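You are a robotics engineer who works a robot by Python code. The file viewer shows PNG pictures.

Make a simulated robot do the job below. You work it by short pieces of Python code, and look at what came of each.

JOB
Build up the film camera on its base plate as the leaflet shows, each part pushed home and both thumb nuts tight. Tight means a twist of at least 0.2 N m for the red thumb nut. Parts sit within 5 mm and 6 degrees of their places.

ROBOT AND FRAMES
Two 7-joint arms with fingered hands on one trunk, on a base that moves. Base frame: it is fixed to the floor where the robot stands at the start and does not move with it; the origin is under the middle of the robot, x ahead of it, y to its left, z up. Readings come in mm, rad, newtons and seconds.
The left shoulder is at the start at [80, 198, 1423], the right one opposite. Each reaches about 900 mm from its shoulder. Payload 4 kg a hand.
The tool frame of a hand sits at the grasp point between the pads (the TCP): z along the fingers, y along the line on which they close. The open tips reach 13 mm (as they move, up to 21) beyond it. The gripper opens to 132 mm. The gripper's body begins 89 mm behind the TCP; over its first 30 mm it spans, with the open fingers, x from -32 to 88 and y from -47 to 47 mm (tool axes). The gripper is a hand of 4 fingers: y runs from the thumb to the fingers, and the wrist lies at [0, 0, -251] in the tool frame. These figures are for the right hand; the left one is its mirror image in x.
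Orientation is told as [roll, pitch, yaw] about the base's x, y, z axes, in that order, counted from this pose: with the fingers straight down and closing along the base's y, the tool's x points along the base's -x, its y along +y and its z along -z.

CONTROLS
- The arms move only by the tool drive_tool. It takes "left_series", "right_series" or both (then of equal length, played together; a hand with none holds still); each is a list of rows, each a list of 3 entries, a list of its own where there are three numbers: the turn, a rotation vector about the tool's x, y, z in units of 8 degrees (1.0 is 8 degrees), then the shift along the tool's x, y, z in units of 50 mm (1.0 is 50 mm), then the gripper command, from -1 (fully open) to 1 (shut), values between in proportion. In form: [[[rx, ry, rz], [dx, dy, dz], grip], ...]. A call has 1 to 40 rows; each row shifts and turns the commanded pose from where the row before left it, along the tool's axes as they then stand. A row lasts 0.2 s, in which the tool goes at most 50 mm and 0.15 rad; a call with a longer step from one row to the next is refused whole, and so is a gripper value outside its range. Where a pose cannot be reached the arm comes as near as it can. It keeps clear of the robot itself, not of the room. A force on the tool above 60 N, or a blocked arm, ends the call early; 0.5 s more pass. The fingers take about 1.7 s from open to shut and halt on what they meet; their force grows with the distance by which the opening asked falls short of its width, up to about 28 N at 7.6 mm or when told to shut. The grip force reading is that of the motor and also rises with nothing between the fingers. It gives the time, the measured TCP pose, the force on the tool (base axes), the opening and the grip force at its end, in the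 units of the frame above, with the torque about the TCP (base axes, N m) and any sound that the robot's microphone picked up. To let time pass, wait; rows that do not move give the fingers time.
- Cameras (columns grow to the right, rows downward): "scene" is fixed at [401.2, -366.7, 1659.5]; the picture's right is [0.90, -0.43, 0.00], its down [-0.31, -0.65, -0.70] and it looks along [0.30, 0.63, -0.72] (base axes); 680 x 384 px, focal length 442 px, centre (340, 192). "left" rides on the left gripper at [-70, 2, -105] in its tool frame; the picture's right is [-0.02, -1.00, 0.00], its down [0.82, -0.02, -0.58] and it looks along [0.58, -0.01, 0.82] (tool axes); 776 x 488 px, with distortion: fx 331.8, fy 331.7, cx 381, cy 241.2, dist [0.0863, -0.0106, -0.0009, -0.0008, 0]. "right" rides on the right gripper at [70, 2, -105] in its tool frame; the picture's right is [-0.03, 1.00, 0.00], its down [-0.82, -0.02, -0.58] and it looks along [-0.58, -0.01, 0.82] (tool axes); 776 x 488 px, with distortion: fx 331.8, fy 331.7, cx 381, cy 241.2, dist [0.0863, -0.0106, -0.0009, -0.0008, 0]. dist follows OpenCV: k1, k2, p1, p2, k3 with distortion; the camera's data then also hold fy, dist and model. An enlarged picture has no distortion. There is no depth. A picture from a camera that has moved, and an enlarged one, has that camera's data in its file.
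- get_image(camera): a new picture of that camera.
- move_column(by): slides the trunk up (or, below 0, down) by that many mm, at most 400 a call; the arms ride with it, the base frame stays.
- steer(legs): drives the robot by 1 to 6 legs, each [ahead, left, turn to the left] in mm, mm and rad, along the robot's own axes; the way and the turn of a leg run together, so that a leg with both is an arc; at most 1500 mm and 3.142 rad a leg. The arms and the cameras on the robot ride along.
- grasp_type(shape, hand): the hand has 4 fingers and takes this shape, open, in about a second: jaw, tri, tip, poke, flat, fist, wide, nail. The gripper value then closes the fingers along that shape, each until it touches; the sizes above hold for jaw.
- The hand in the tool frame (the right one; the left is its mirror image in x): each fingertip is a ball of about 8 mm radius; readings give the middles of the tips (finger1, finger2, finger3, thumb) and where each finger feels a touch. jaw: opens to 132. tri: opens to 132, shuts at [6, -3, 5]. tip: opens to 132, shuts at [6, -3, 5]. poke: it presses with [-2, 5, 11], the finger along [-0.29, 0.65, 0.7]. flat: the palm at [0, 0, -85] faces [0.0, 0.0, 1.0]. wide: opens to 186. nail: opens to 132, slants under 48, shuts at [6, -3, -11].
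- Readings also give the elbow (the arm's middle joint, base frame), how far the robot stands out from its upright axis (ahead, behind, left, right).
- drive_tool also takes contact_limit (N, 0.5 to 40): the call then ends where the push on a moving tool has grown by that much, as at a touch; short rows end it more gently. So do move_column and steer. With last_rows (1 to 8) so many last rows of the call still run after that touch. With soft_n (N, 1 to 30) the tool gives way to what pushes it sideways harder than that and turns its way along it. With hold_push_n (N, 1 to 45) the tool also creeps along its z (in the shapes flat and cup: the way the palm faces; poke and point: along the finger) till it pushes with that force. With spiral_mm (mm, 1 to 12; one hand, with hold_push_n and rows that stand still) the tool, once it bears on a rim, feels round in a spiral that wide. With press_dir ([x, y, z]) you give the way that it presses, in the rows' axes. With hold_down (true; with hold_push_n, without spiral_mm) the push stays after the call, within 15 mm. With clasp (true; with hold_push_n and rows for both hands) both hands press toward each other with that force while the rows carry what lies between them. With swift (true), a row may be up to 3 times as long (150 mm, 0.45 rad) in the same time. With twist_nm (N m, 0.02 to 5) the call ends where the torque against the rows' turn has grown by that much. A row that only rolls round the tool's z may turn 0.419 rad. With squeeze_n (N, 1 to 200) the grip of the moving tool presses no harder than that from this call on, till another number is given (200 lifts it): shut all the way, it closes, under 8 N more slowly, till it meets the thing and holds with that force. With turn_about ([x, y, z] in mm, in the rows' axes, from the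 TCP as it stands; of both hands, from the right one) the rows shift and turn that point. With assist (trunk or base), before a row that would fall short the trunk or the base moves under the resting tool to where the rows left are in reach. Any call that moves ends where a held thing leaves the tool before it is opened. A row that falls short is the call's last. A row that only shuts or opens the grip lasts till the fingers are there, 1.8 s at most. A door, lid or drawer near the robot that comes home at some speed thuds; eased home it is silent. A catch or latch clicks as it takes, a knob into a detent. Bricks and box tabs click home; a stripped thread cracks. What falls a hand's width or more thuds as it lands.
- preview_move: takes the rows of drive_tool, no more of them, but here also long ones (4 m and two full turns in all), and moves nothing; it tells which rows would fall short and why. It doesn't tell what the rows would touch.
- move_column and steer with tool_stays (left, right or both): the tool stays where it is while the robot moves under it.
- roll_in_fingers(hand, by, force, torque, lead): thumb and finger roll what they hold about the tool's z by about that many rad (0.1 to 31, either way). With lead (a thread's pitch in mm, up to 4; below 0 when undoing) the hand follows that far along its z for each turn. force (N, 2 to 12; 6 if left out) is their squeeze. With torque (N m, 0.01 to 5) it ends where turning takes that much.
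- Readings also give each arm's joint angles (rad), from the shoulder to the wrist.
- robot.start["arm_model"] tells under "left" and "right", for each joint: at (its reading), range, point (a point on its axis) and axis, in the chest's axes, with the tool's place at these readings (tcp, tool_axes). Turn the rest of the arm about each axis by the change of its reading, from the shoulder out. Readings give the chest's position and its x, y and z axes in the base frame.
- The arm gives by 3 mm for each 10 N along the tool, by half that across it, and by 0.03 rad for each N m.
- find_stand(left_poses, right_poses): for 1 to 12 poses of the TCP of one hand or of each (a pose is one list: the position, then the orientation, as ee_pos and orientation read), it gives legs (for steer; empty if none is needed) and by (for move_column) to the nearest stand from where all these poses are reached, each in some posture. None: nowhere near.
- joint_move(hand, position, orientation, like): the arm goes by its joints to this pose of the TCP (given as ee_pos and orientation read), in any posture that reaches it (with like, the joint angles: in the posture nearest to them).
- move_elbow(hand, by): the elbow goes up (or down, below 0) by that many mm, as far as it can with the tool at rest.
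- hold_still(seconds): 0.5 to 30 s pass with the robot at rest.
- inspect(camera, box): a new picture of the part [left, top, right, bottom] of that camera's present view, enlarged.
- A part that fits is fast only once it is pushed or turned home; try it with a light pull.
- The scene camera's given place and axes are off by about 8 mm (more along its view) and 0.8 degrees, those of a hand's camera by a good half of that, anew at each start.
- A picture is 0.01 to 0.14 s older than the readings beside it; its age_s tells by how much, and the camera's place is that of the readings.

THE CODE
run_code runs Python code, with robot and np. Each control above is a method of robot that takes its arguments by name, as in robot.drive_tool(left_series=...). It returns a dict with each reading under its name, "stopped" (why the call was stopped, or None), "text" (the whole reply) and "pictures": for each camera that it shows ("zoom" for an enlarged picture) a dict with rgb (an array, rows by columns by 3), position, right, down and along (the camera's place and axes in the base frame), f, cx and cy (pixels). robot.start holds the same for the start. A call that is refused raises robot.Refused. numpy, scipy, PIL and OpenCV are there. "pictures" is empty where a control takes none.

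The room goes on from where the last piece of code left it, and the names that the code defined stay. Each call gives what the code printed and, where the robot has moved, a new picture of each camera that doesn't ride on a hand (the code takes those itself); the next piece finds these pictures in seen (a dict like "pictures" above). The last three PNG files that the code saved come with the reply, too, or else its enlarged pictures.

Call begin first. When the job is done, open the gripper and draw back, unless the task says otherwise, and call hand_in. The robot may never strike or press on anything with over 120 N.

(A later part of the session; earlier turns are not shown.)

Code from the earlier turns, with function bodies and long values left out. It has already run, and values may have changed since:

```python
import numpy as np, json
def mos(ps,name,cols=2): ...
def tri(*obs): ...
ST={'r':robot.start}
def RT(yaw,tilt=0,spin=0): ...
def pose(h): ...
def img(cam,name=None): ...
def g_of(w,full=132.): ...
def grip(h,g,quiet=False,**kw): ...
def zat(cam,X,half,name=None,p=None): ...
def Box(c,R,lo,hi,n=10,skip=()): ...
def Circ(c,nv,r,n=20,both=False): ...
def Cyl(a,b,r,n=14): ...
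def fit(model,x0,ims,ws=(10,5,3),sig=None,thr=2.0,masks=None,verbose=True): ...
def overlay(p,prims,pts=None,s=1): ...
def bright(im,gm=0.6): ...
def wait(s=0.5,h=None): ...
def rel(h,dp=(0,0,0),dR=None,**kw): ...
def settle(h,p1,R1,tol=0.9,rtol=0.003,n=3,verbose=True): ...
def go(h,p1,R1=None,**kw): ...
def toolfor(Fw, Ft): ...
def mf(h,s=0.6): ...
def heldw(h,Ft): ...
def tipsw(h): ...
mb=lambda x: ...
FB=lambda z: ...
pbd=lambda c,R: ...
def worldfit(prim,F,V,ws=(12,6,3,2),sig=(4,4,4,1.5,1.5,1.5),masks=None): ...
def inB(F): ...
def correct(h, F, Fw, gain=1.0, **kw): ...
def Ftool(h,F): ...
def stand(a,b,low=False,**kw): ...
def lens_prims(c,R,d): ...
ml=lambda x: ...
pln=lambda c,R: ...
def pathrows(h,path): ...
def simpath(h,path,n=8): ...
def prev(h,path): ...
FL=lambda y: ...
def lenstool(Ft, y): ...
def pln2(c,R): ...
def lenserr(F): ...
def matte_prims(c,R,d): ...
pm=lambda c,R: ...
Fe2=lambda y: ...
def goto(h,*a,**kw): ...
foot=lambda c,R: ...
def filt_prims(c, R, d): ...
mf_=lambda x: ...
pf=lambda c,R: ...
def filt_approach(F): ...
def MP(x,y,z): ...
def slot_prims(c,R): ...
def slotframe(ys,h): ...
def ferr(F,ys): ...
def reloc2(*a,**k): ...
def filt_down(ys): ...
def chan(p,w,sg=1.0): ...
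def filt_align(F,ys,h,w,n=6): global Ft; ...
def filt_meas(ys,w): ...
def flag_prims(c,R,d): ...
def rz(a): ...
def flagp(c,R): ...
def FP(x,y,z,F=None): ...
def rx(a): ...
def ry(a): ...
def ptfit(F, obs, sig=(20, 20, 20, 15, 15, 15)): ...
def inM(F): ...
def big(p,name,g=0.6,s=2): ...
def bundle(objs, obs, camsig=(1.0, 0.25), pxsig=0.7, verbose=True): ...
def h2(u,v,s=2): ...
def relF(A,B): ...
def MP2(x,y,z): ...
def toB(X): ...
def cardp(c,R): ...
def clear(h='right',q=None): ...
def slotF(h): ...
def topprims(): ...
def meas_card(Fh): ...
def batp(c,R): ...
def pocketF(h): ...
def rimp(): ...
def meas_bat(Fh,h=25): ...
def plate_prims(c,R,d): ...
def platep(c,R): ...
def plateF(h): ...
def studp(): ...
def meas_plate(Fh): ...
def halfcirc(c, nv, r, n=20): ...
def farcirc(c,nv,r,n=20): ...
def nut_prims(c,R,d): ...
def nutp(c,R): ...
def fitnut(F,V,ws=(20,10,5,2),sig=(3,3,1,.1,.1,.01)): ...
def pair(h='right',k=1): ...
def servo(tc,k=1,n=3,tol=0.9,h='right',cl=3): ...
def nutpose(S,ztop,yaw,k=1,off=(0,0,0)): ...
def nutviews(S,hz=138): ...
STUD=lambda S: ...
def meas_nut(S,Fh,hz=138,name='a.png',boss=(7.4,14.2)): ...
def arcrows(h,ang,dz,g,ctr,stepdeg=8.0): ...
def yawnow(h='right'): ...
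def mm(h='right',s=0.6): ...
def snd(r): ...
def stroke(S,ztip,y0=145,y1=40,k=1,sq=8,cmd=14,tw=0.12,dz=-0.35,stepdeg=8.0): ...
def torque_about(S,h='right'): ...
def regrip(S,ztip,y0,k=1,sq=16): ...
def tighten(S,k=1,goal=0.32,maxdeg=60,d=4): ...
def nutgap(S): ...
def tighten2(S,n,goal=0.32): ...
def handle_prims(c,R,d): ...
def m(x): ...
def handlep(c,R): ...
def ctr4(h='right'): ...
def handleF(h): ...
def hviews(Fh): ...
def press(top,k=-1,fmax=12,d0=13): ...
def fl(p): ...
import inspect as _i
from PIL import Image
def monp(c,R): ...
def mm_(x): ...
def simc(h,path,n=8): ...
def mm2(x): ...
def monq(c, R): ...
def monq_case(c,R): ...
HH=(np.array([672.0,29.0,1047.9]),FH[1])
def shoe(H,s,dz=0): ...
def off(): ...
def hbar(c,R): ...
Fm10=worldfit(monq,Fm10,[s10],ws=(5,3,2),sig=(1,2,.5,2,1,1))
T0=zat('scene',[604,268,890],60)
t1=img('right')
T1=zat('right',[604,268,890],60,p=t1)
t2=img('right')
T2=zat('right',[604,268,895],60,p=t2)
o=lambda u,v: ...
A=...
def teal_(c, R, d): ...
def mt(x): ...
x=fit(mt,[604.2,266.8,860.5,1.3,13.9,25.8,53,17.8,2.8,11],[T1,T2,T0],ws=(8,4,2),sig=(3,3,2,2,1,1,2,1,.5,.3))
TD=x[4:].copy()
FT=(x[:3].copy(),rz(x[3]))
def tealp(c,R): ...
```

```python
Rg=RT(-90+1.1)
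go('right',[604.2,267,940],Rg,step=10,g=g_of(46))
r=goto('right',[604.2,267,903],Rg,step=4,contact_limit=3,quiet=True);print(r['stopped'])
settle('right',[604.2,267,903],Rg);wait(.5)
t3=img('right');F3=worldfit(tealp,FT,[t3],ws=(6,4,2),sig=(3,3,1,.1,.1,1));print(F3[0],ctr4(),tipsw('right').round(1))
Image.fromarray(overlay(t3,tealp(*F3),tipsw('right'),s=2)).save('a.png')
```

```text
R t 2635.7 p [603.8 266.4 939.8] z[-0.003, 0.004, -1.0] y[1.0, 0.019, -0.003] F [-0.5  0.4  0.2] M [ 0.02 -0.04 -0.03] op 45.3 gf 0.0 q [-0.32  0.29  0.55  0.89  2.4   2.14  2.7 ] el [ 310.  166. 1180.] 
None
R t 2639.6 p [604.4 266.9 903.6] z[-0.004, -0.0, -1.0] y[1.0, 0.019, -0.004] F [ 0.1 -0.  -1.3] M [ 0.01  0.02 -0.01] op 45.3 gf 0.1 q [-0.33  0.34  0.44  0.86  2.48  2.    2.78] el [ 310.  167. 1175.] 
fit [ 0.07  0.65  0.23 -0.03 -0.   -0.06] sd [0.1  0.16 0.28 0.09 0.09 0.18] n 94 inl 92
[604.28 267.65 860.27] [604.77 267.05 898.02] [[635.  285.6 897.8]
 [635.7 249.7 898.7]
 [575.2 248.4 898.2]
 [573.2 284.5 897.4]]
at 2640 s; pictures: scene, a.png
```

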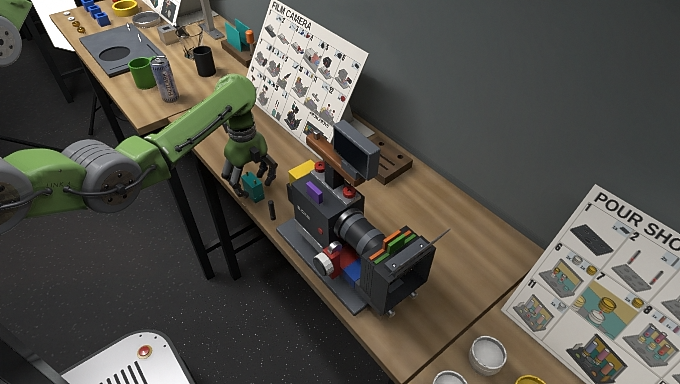

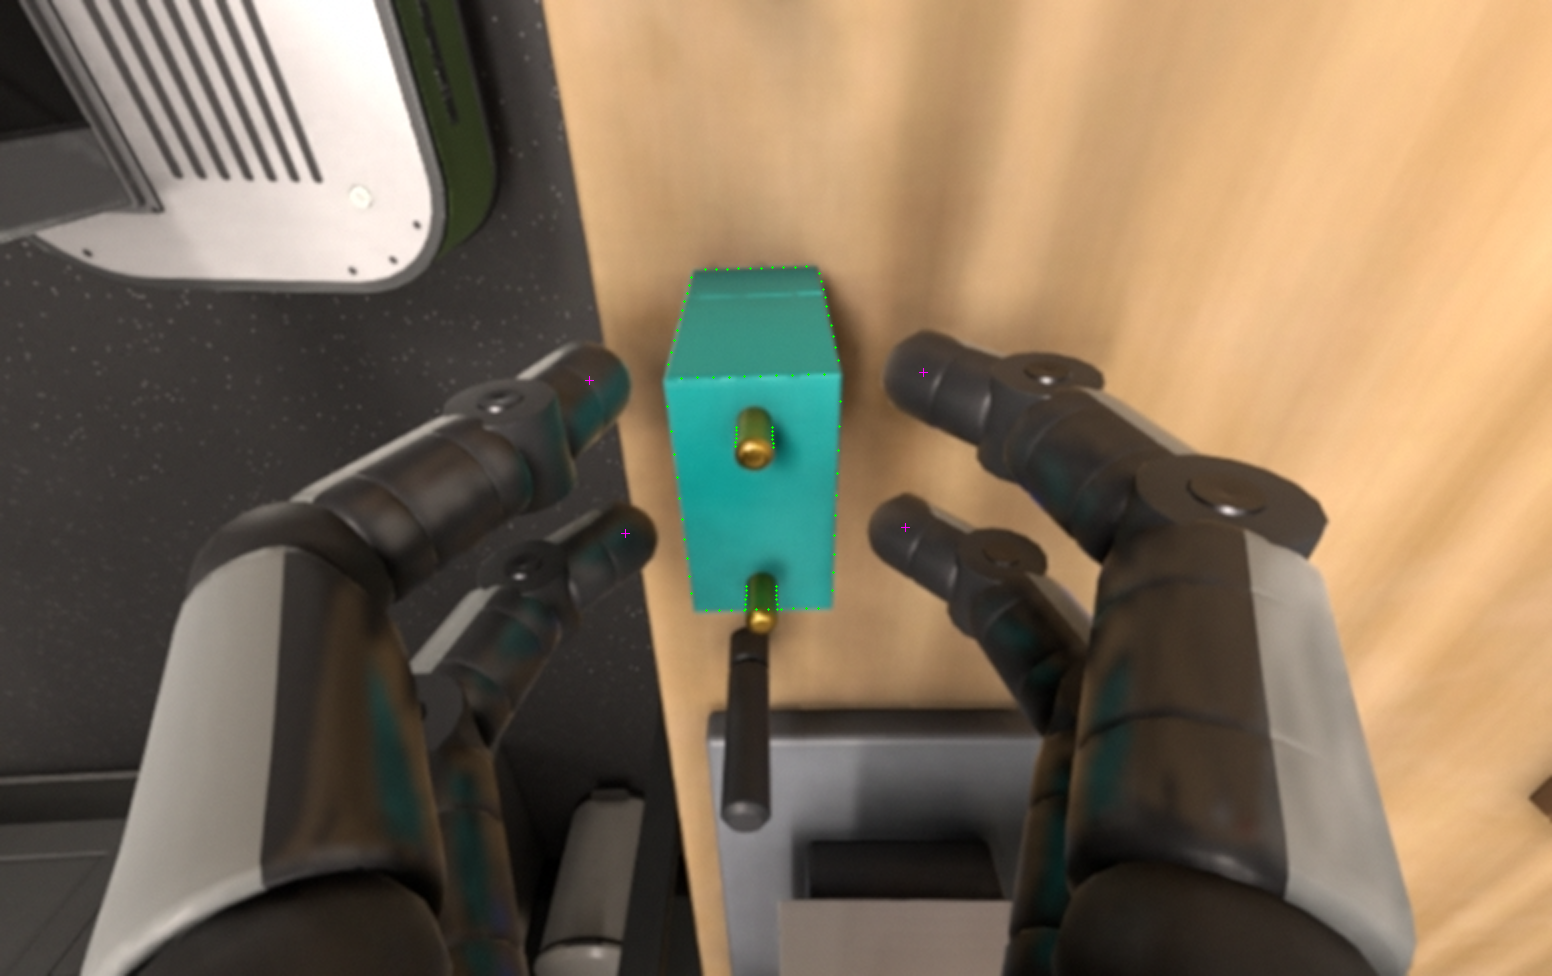

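```python
grip('right',g_of(35),quiet=True)
r=grip('right',g_of(6),squeeze_n=7);print(r.get('right_touch'))
r=grip('right',g_of(3),squeeze_n=14);print(r.get('right_touch'))
print(mf('right'))
t4=img('right');F4=worldfit(tealp,F3,[t4],ws=(6,4,2),sig=(2,2,.5,.5,.5,1));FtT=Ftool('right',F4);print(FtT)
rel('right',[0,0,30],step=5,quiet=True);print(mf('right'))
t5=img('right');F5=worldfit(tealp,heldw('right',FtT),[t5],ws=(6,4,2),sig=(2,2,2,2,2,2));print(relF(heldw('right',FtT),F5))
Image.fromarray(overlay(t5,tealp(*F5),s=2)).save('a.png')
```

```text
R t 2642.1 p [603.1 266.1 903.5] z[-0.004, -0.0, -1.0] y[1.0, 0.019, -0.004] F [ 0.8 -0.8  0.7] M [-0.03  0.01 -0.03] op 24.4 gf 6.6 q [-0.33  0.34  0.44  0.86  2.48  2.    2.79] el [ 310.  167. 1175.] 
[[18.3, 13.8, 5.8], [-17.9, 13.7, 5.3], [-18.4, -14.0, 4.9], [17.4, -13.0, 5.1]]
R t 2642.5 p [603.3 266.1 903.3] z[-0.004, -0.0, -1.0] y[1.0, 0.019, -0.004] F [-0.4 -0.3  0.1] M [ 0.01 -0.01 -0.01] op 24.2 gf 14.2 q [-0.33  0.34  0.44  0.86  2.48  2.    2.79] el [ 310.  167. 1175.] 
[[18.1, 14.8, 5.0], [-18.0, 13.8, 5.3], [-17.4, -13.4, 6.2], [18.6, -12.8, 4.9]]
[-0.21  0.11 -0.18]
fit [ 0.92 -0.21 -0.28 -0.23  0.09 -0.4 ] sd [0.21 0.17 0.24 0.16 0.21 0.19] n 94 inl 93
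(array([ 1.28,  2.2 , 43.4 ]), array([[-0.01,  1.  ,  0.  ],
       [ 1.  ,  0.01, -0.  ],
       [-0.  ,  0.  , -1.  ]]))
[-0.02  0.21 -0.88]
fit [-1.58 -0.48  0.83 -0.01 -0.08 -0.02] sd [0.22 0.19 0.28 0.18 0.23 0.2 ] n 94 inl 92
(array([-1.59, -0.46,  0.82]), array([-0.01, -0.08, -0.02]))
at 2646 s; pictures: scene, a.png
```

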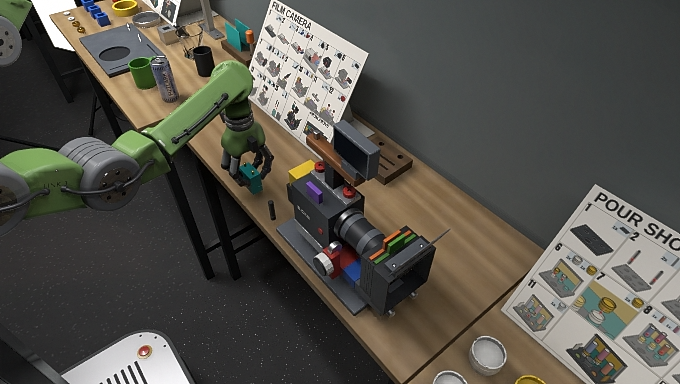

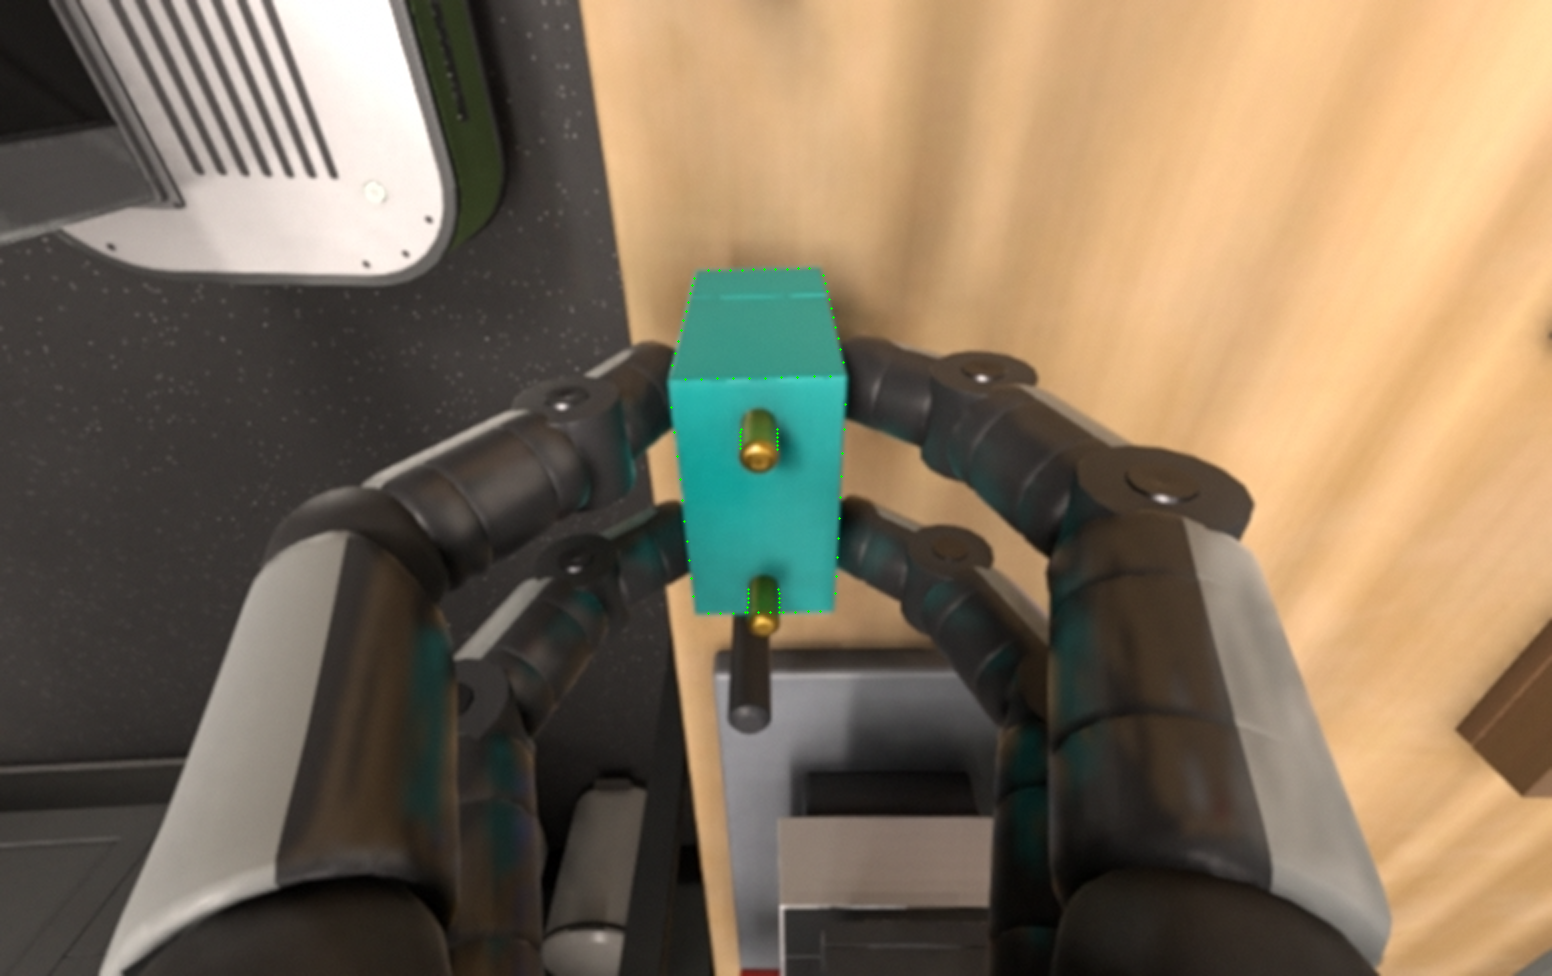

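```python
print(t5['tool'])
def Ftp(p,F): tp,R=p['tool'];return R.T@(F[0]-tp),R.T@F[1]
def heldp(p,Ft): tp,R=p['tool'];return tp+R@Ft[0],R@Ft[1]
print(Ftp(t4,F4)[0],Ftp(t5,F5)[0],Ftp(t3,F3)[0])
FtT=Ftp(t5,F5)
goto('right',[610,268,1120],RT(-90),step=30,quiet=True)
goto('right',[655,200,1200],RT(-90),step=30,quiet=True)
go('right',[672,150,1200],RT(-90),step=20);wait(.6)
t6=img('right');t6z=zat('right',[672,84,1135],50,p=t6)
s6=zat('scene',[675,40,1160],110)
mos([overlay(t6,hbar(*HH)),overlay(t6z,hbar(*HH)),overlay(s6,hbar(*HH)+tealp(*heldp(t6,FtT)))],'o.png')
```

```text
(array([604.31, 268.22, 932.  ]), array([[-0.02,  1.  , -0.  ],
       [ 1.  ,  0.02, -0.  ],
       [-0.  , -0.  , -1.  ]]))
[ 1.28  2.2  43.4 ] [ 0.83  0.61 42.58] [ 0.86  0.19 43.23]
R t 2652.5 p [ 671.3  150.1 1200. ] z[-0.001, -0.004, -1.0] y[1.0, 0.002, -0.001] F [ 0.4  0.2 -1.3] M [ 0.    0.   -0.01] op 24.3 gf 14.1 q [-0.08  0.6   1.15  0.25  2.02  2.66  2.1 ] el [ 376.  128. 1359.]
at 2653 s; pictures: scene, o.png
```

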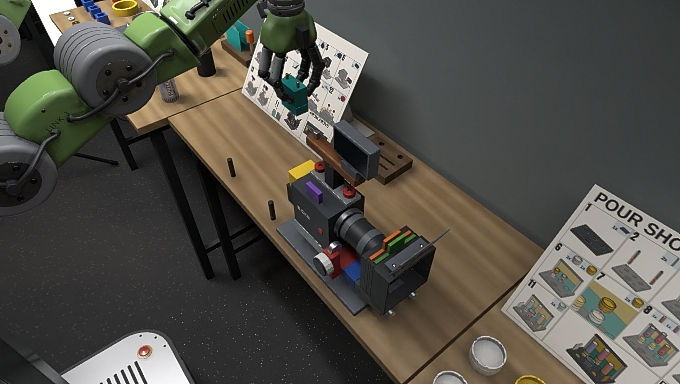

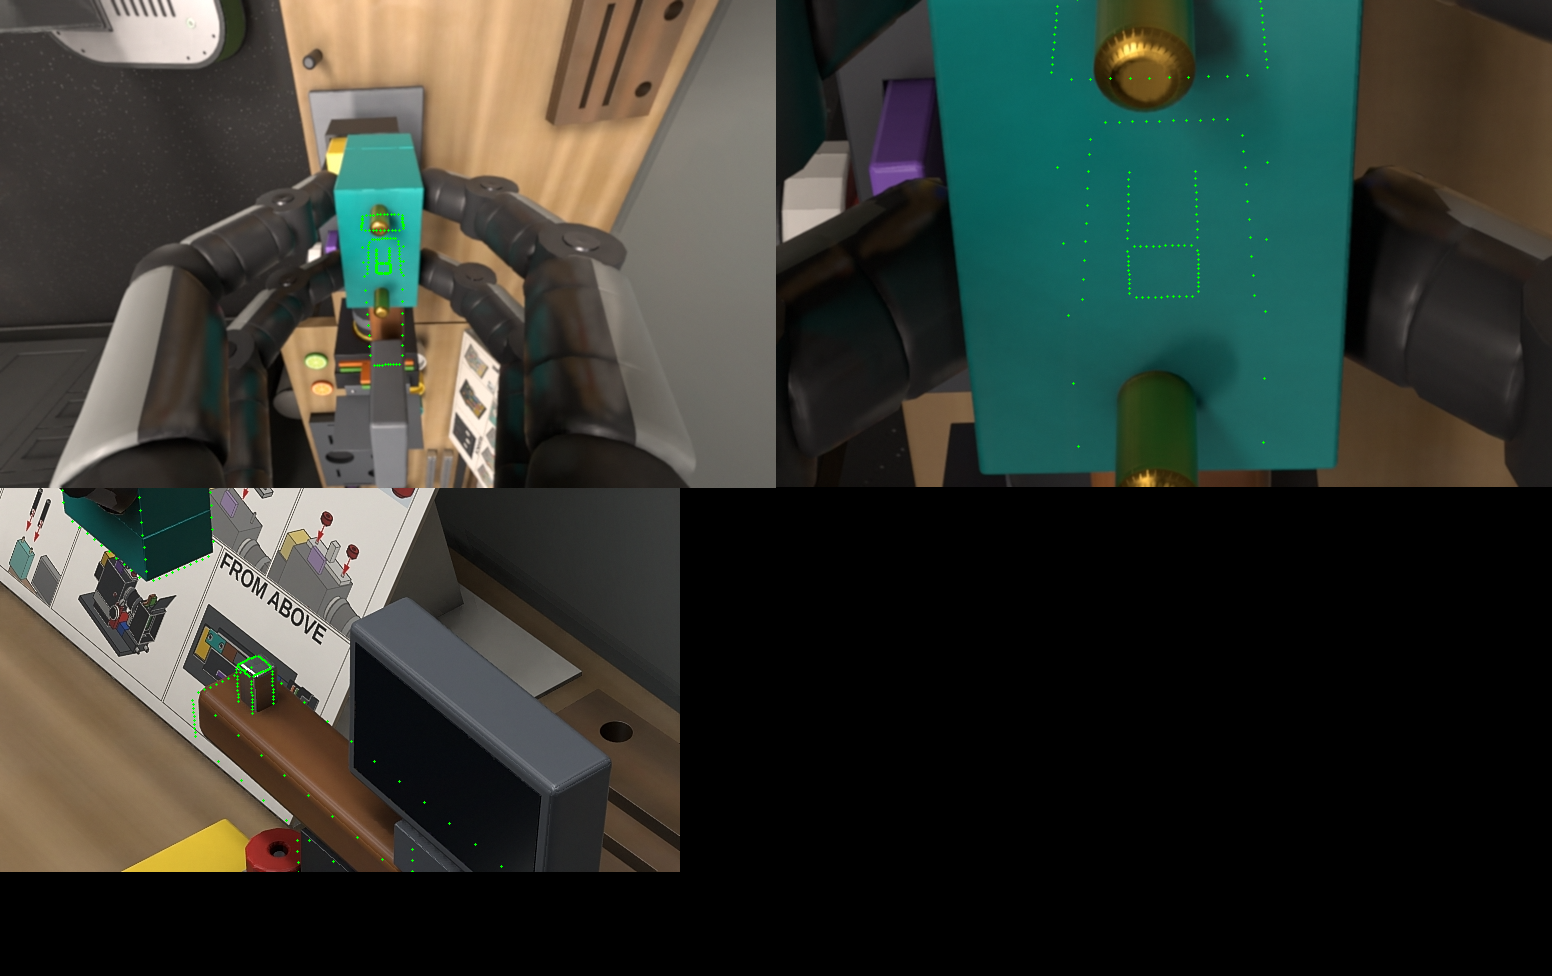

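```python
go('right',[712,84,1195],RT(-90),step=15);wait(.6)
t7=img('right');t7z=zat('right',[672,75,1125],65,p=t7)
s7=zat('scene',[680,60,1150],110)
def hbar2(c,R): return [Box(c,R,[-13.7,-72.5,55],[13.7,72.5,75.3]),Box(c,R,[-4.4,-54.9-4.2,75.3],[4.4,-54.9+4.2,92.5],skip=((2,0),))]
H0=(HH[0]+[0,-.4,.4],rx(1.5)@HH[1])
H7=worldfit(hbar2,H0,[t7z,s7],ws=(10,6,3,2),sig=(1.5,1.5,1.5,1,.5,1));print(relF(HH,H7),shoe(H7,-1)[0])
F7=worldfit(tealp,heldp(t7,FtT),[t7,s7],ws=(6,3,2),sig=(2,2,2,1,1,1));print(Ftp(t7,F7))
mos([overlay(t7,hbar2(*H7)+tealp(*F7)),overlay(t7z,hbar2(*H7)),overlay(s7,hbar2(*H7)+tealp(*F7))],'o.png')
```

```text
R t 2657.9 p [ 712.5   83.  1194.6] z[0.005, -0.004, -1.0] y[1.0, 0.002, 0.005] F [-0.3 -0.1 -1.1] M [-0.   -0.01 -0.01] op 24.3 gf 13.9 q [0.04 0.82 0.83 0.3  2.13 2.54 2.09] el [ 410.   95. 1369.] 
fit [ 0.78  1.69 -0.74  0.71 -0.76 -0.66] sd [0.27 0.24 0.15 0.16 0.16 0.13] n 185 inl 124
(array([-0.78, -1.29, -0.34]), array([-2.21,  0.76, -0.65])) [ 672.33   82.32 1124.86]
fit [-0.3   1.15 -0.01  0.35 -0.2   0.47] sd [0.13 0.15 0.12 0.17 0.15 0.14] n 142 inl 121
(array([ 1.98,  0.31, 42.59]), array([[ 0.  ,  1.  , -0.  ],
       [ 1.  , -0.  , -0.01],
       [-0.01, -0.  , -1.  ]]))
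at 2659 s; pictures: scene, o.png
```

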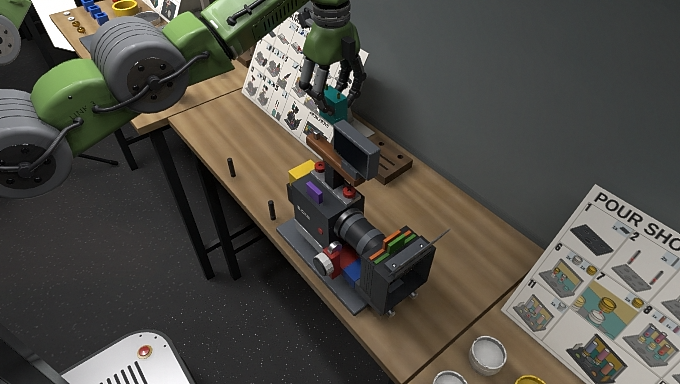

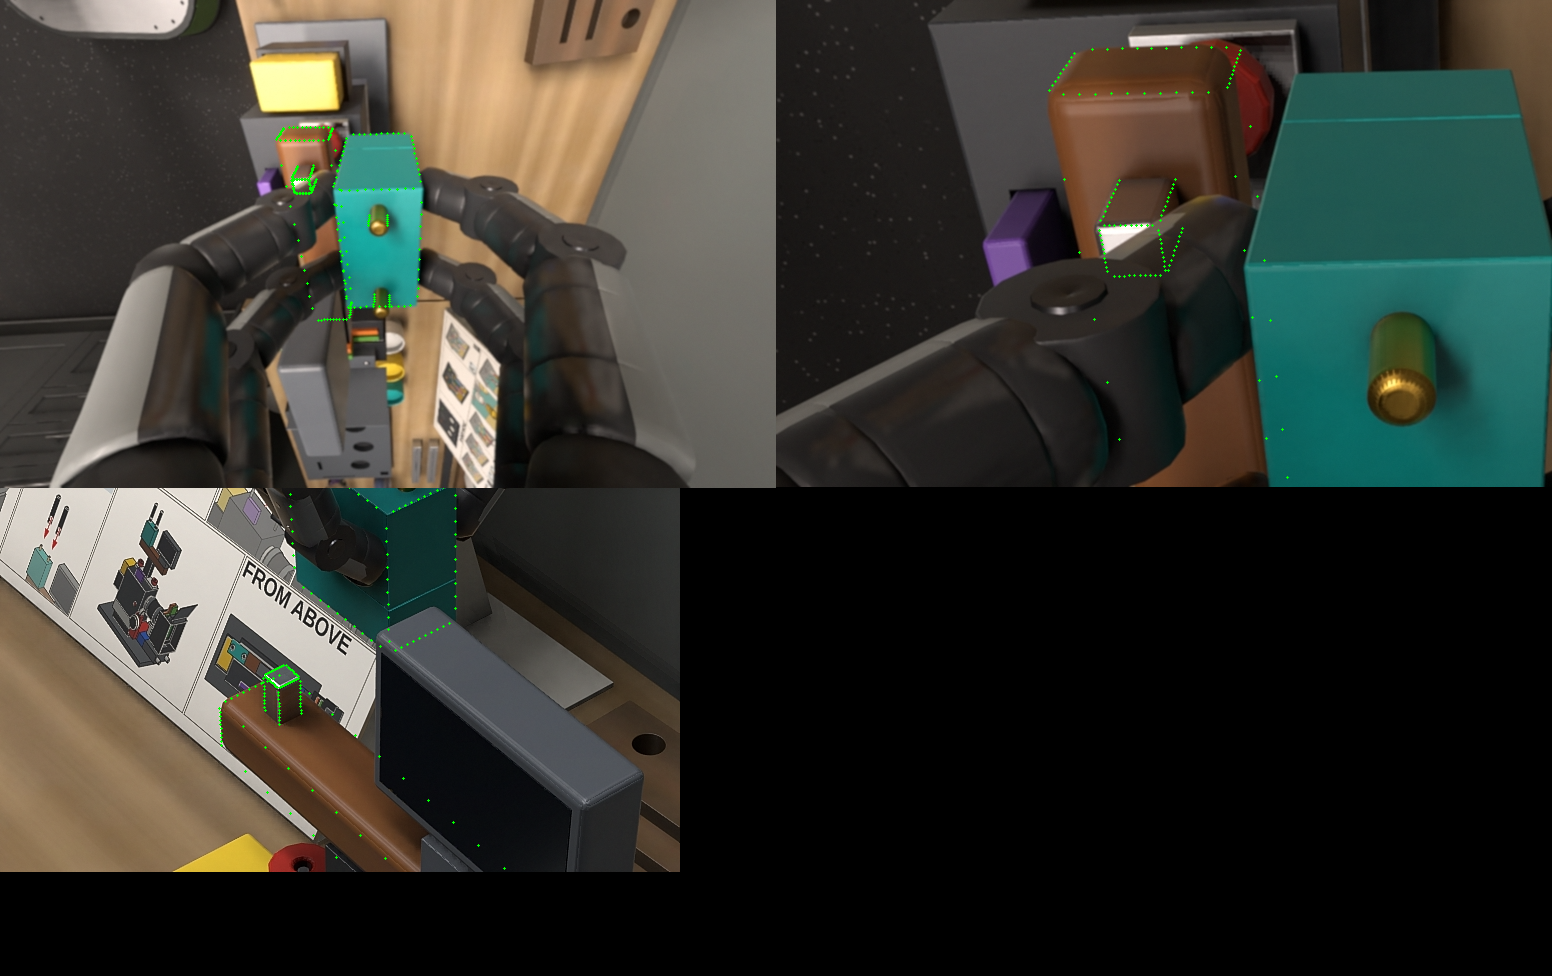

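```python
FtT=Ftp(t7,F7)
st=shoe(H7,-1)[0]+H7[1]@[0,0,17.2];Rw=rx(1.3)@rz(-0.8)
pt,Rt=toolfor((st+[0,0,6],Rw),FtT)
goto('right',[pt[0],pt[1],1197],Rt,step=10,quiet=True)
go('right',pt,Rt,step=3);wait(.6)
t8=img('right');s8=zat('scene',[675,70,1150],110)
F8=worldfit(tealp,heldp(t8,FtT),[s8],ws=(6,3,2),sig=(1,1,.3,.3,.3,.3));print(F8[0]-st,heldp(t8,FtT)[0]-st)
Image.fromarray(overlay(s8,hbar2(*H7)+tealp(*F8),s=2)).save('b.png')
```

```text
R t 2662.5 p [ 671.4   78.8 1191.1] z[-0.01, 0.022, -1.0] y[1.0, -0.015, -0.01] F [ 0.2 -0.1 -1.5] M [ 0.02 -0.01 -0.01] op 24.3 gf 13.8 q [0.06 0.59 1.12 0.28 2.05 2.66 1.99] el [ 375.   91. 1353.] 
fit [ 0.95  0.34  0.08 -0.11  0.03 -0.04] sd [0.3  0.41 0.28 0.22 0.2  0.2 ] n 59 inl 41
[0.26 0.4  6.7 ] [-0.69  0.06  6.62]
at 2663 s; pictures: scene, b.png
```

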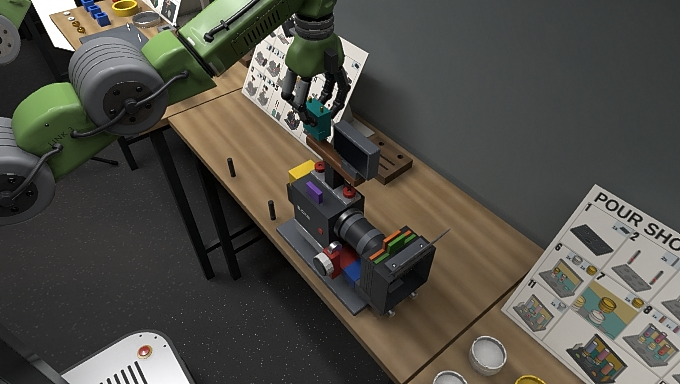

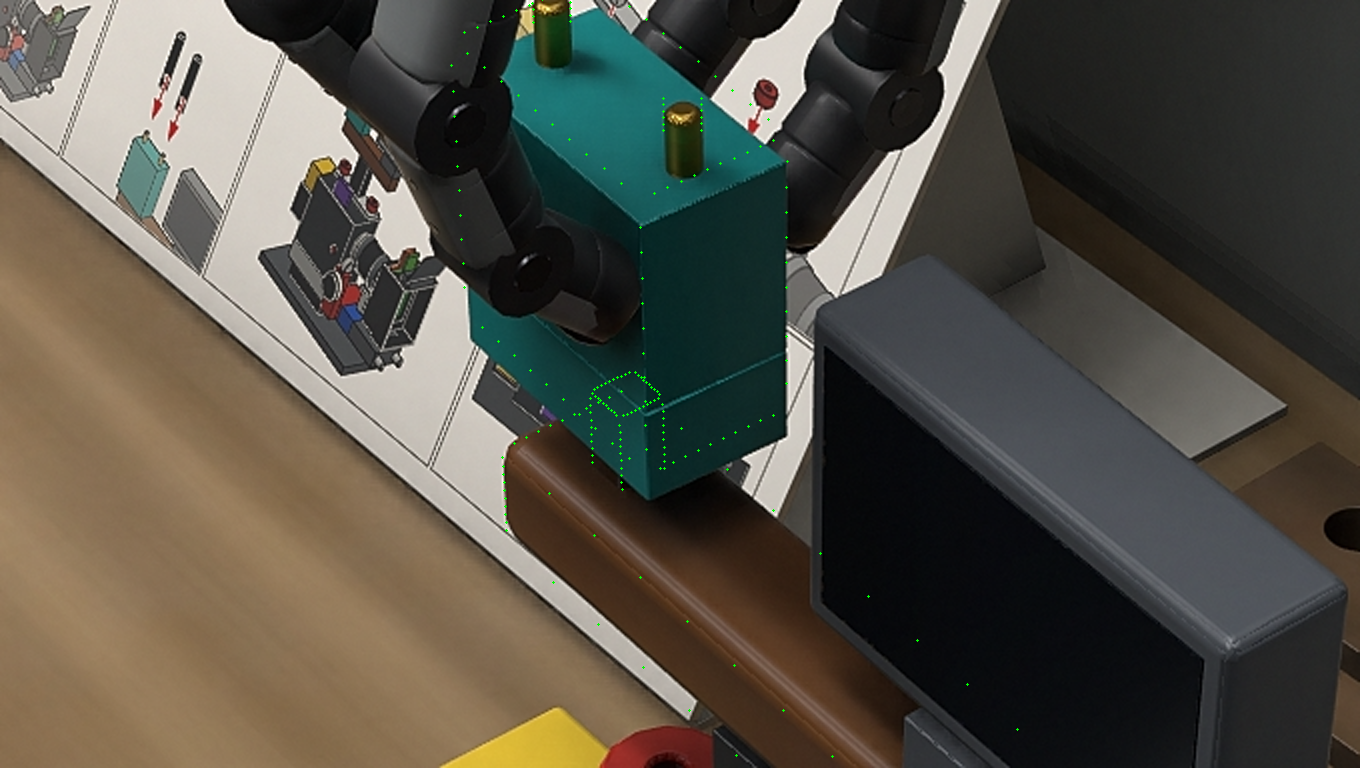

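```python
F8h=worldfit(tealp,heldp(t8,FtT),[t8],ws=(6,3,2),sig=(3,3,3,2,2,2));print(Ftp(t8,F8h),mf('right'))
F8s=ptfit(F8,[(s8,[-13.97,-25.84,0],(650/2,498/2)),(s8,[13.97,-25.84,0],(787/2,436/2)),(s8,[-13.97,25.84,0],(471/2,340/2)),(s8,[-13.97,-25.84,54.3],(641/2,226/2)),(s8,[13.97,-25.84,54.3],(787/2,163/2))],sig=(1,1,6,.5,.5,.5))
Image.fromarray(overlay(t8,tealp(*F8h)+hbar2(*H7)+monq(*Fm10),s=2)).save('a.png')
print(ST['r']['chest position'],ST['r']['chest axes'],pose('left'))
```

```text
fit [ 1.25 -1.59 -2.99 -1.04 -0.09 -0.48] sd [0.23 0.19 0.28 0.18 0.25 0.2 ] n 94 inl 91
(array([ 0.35,  1.62, 45.53]), array([[-0.01,  1.  ,  0.02],
       [ 1.  ,  0.01, -0.01],
       [-0.01,  0.02, -1.  ]])) [ 0.03  0.28 -0.86]
ptfit [ 0.39 -0.14 -5.77 -0.53  0.13 -0.17] res [-0.5  0.9  0.6 -0.7 -0.6 -0.5  0.1  0.5  0.3 -0.3]
[-23.7, 305.6, 1432.4] [[0.9726, 0.2323, -0.0029], [-0.2323, 0.9726, -0.0005], [0.0027, 0.0011, 1.0]] (array([ 588.67,  714.72, 1257.5 ]), array([[ 0.81,  0.14,  0.57],
       [ 0.17, -0.99, -0.01],
       [ 0.57,  0.1 , -0.82]]))
at 2664 s; pictures: scene, a.png
```

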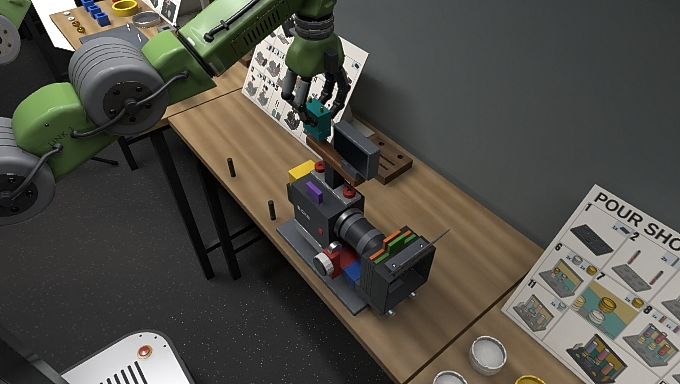

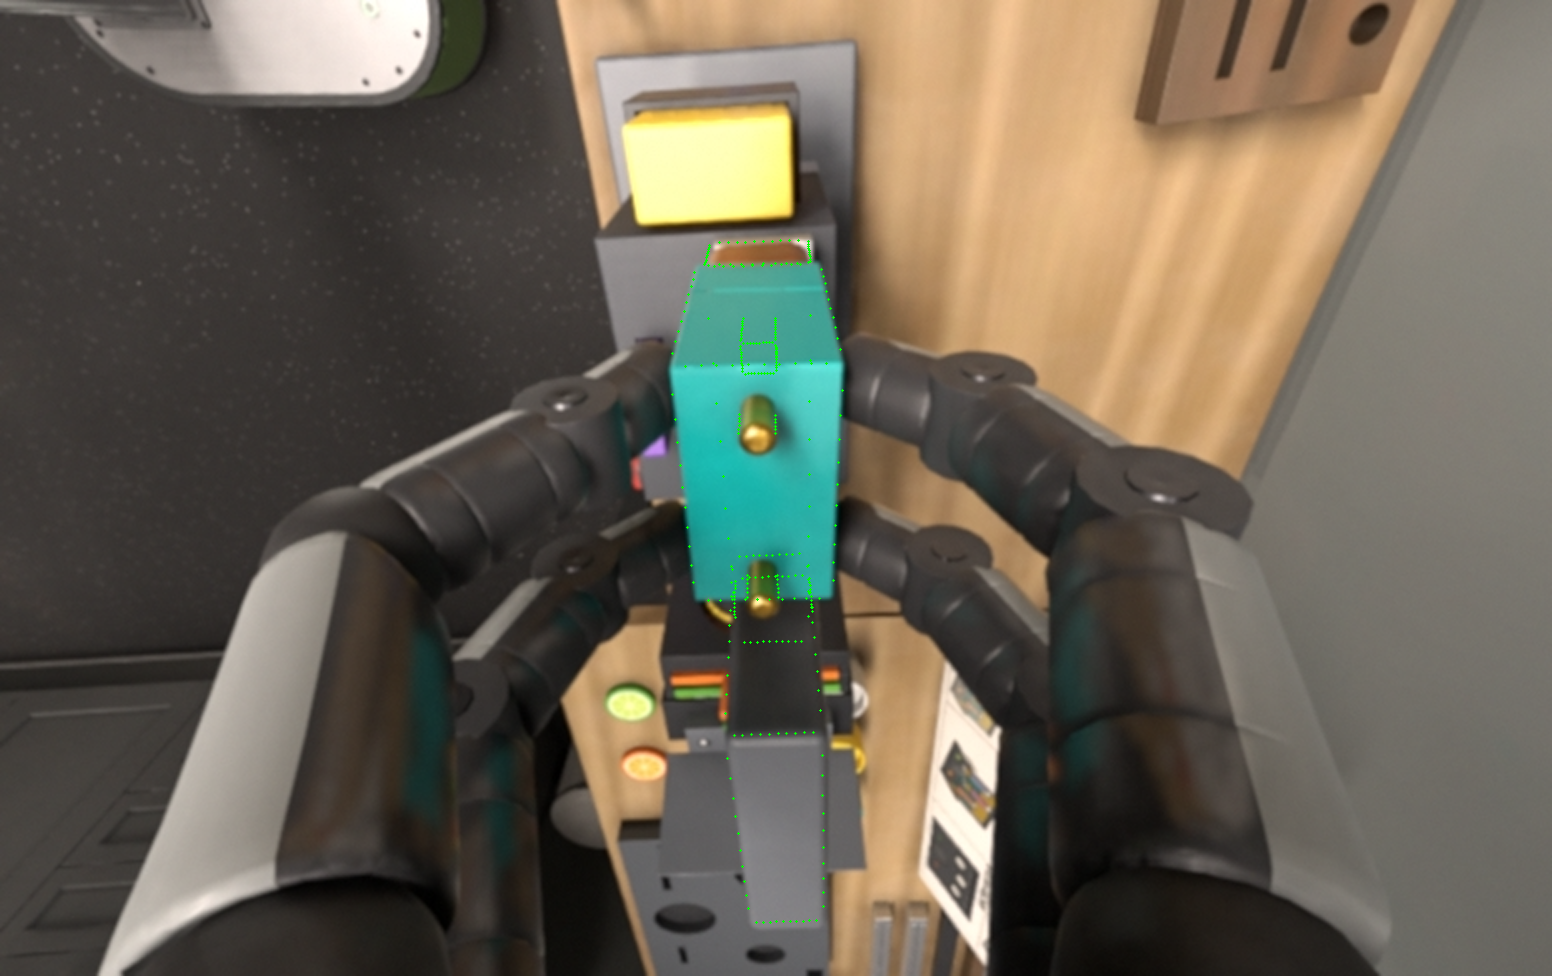

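```python
t9=img('right');s9=zat('scene',[675,70,1150],110)
F9=worldfit(tealp,(st+[0.5,-.5,2],F8h[1]),[t9,s9],ws=(6,3,2),sig=(3,3,3,2,2,2));print(F9[0]-st,Ftp(t9,F9)[0],relF(H7,F9))
Image.fromarray(overlay(s9,hbar2(*H7)+tealp(*F9),s=2)).save('b.png')
Image.fromarray(overlay(t9,tealp(*F9)+hbar2(*H7),s=2)).save('a.png')
```

```text
fit [-0.8  -1.05  0.45  0.27  0.4  -1.31] sd [0.13 0.13 0.09 0.14 0.15 0.14] n 192 inl 125
[-0.3  -1.55  2.45] [ 0.29  0.76 46.72] (array([  0.25, -53.44,  95.01]), array([ -1.87,  -2.49, 177.95]))
at 2664 s; pictures: b.png, a.png
```

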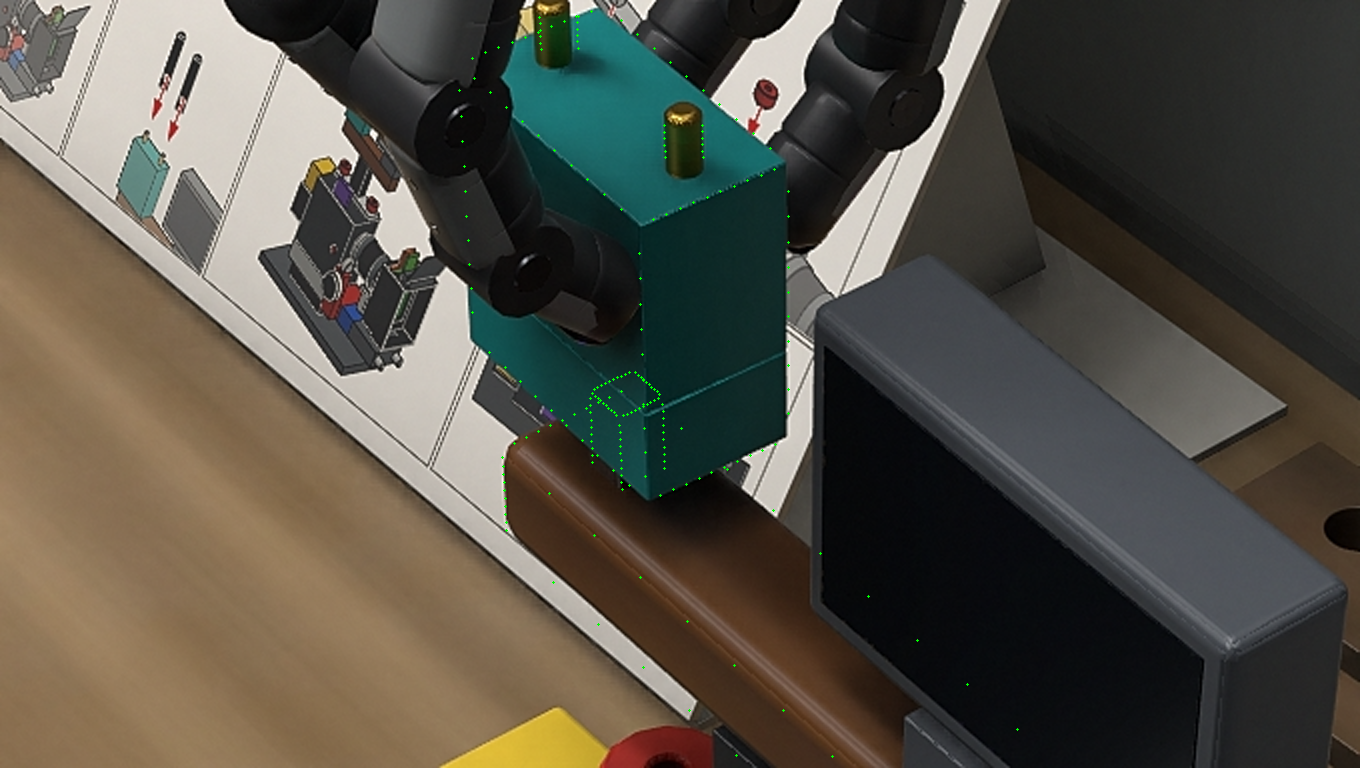

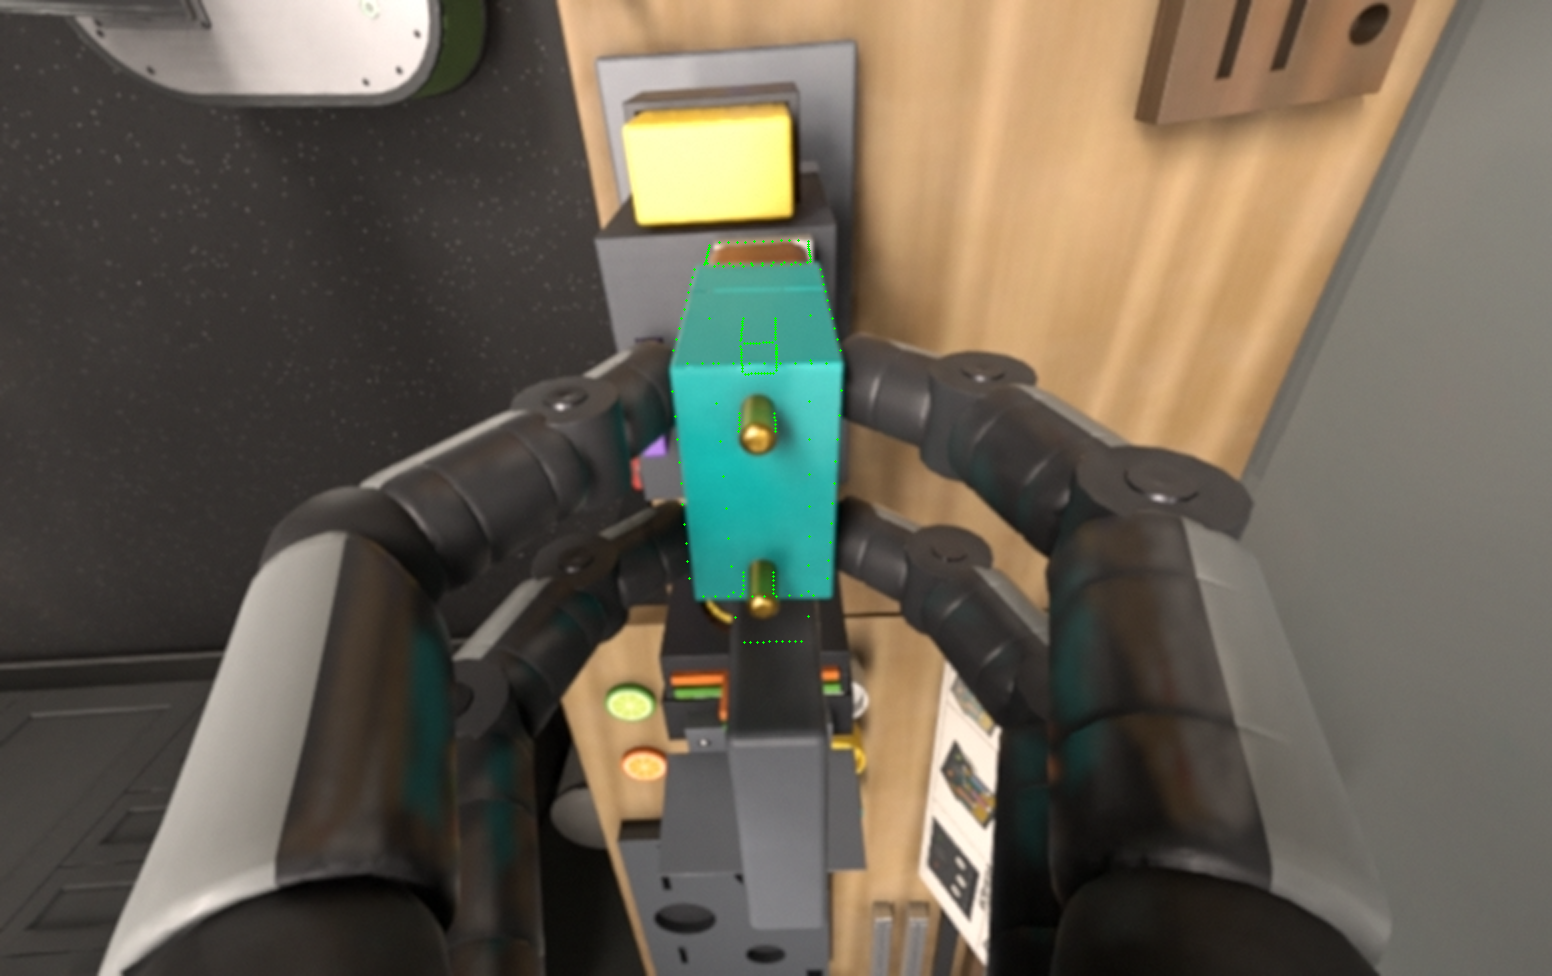

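```python
FtT=Ftp(t9,F9)
def off(): return (heldw('right',FtT)[0]-st).round(1)
rel('right',[0,1.2,0],step=2,quiet=True)
r=rel('right',[0,0,-9],step=1,contact_limit=2.5,quiet=True);print(r['stopped'] is not None,snd(r),mf('right'),off())
if not r['stopped']:
    r=rel('right',[0,0,-14],step=1,contact_limit=3.5,quiet=True);print(r['stopped'] is not None,snd(r),mf('right'),off())
s10=zat('scene',[675,70,1150],110)
Image.fromarray(overlay(s10,hbar2(*H7)+tealp(*heldw('right',FtT)),s=2)).save('b.png')
```

```text
False [] [-0.04  0.75 -1.2 ] [-0.6 -1.7 -6.5]
R t 2669.7 p [ 670.1   80.  1173.9] z[-0.008, 0.023, -1.0] y[1.0, -0.017, -0.008] F [0.6 0.5 0. ] M [0.03 0.01 0.01] op 23.2 gf 14.2 q [0.06 0.55 1.09 0.34 2.07 2.64 2.01] el [ 377.   91. 1339.] STOP stopped in row 11 (right hand): the force on the tool changed by as much as was asked; the commanded pose now lies on the row's line, as far along as the tool got
True [] [-0.1   0.67 -0.68] [ -1.3  -1.1 -13.5]
at 2670 s; pictures: scene, b.png
```

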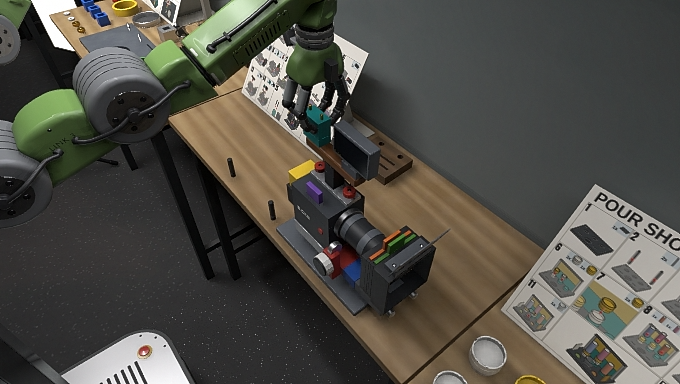

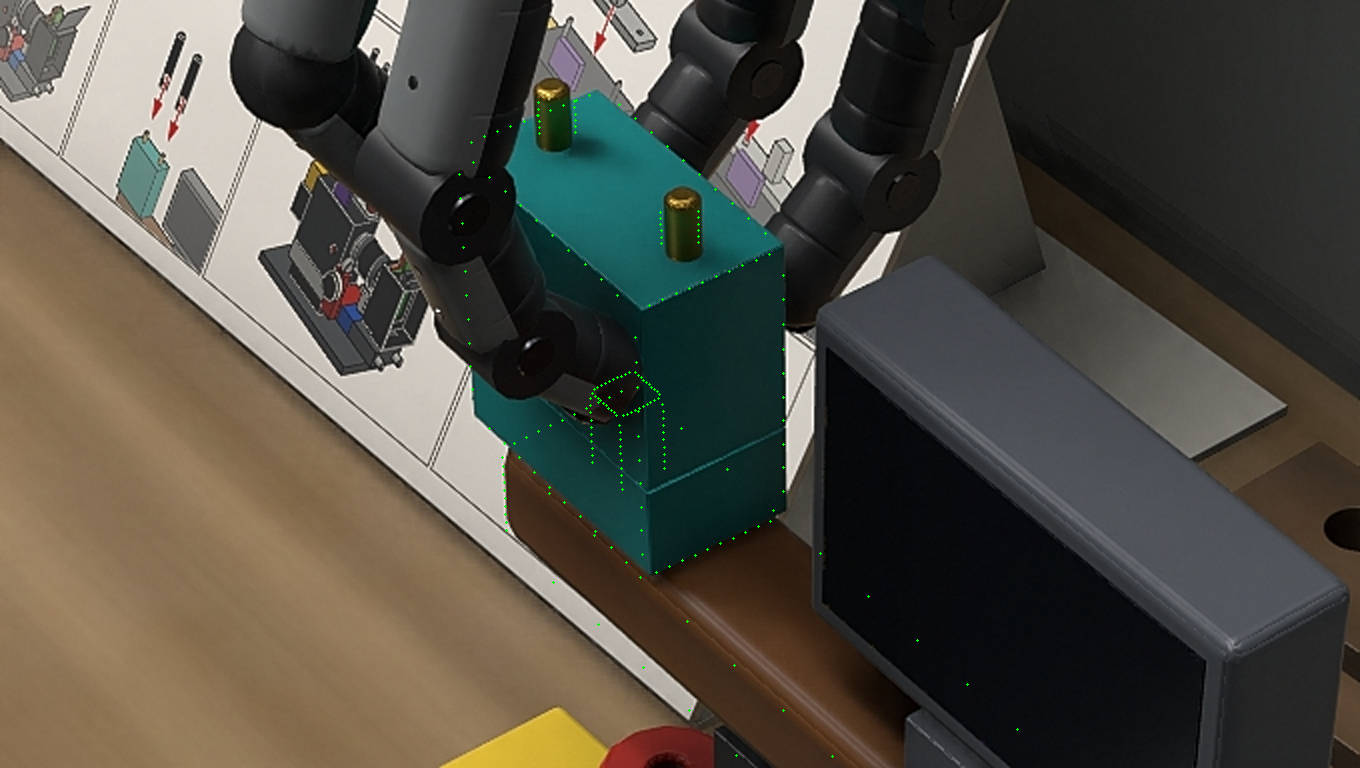

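```python
for i in range(7):
    r=rel('right',[0,0.3,-1.4],step=1,quiet=True);f=mf('right');print(snd(r),f,off())
    if f[2]>5:break
s11=zat('scene',[675,70,1150],110)
Image.fromarray(overlay(s11,hbar2(*HH)+tealp(shoe(HH,-1)[0],rz(-.5)),s=2)).save('b.png')
```

```text
[] [ 0.14  0.03 -1.03] [ -1.5  -0.7 -13.6]
[] [ 0.3   0.66 -0.25] [ -0.5  -0.1 -14. ]
[] [0.   1.04 1.72] [  1.2  -0.1 -17.1]
[] [-0.44  1.89  3.15] [  0.6   1.1 -16.6]
[] [-0.49  1.77  5.53] [  1.    1.2 -16.9]
at 2677 s; pictures: scene, b.png
```

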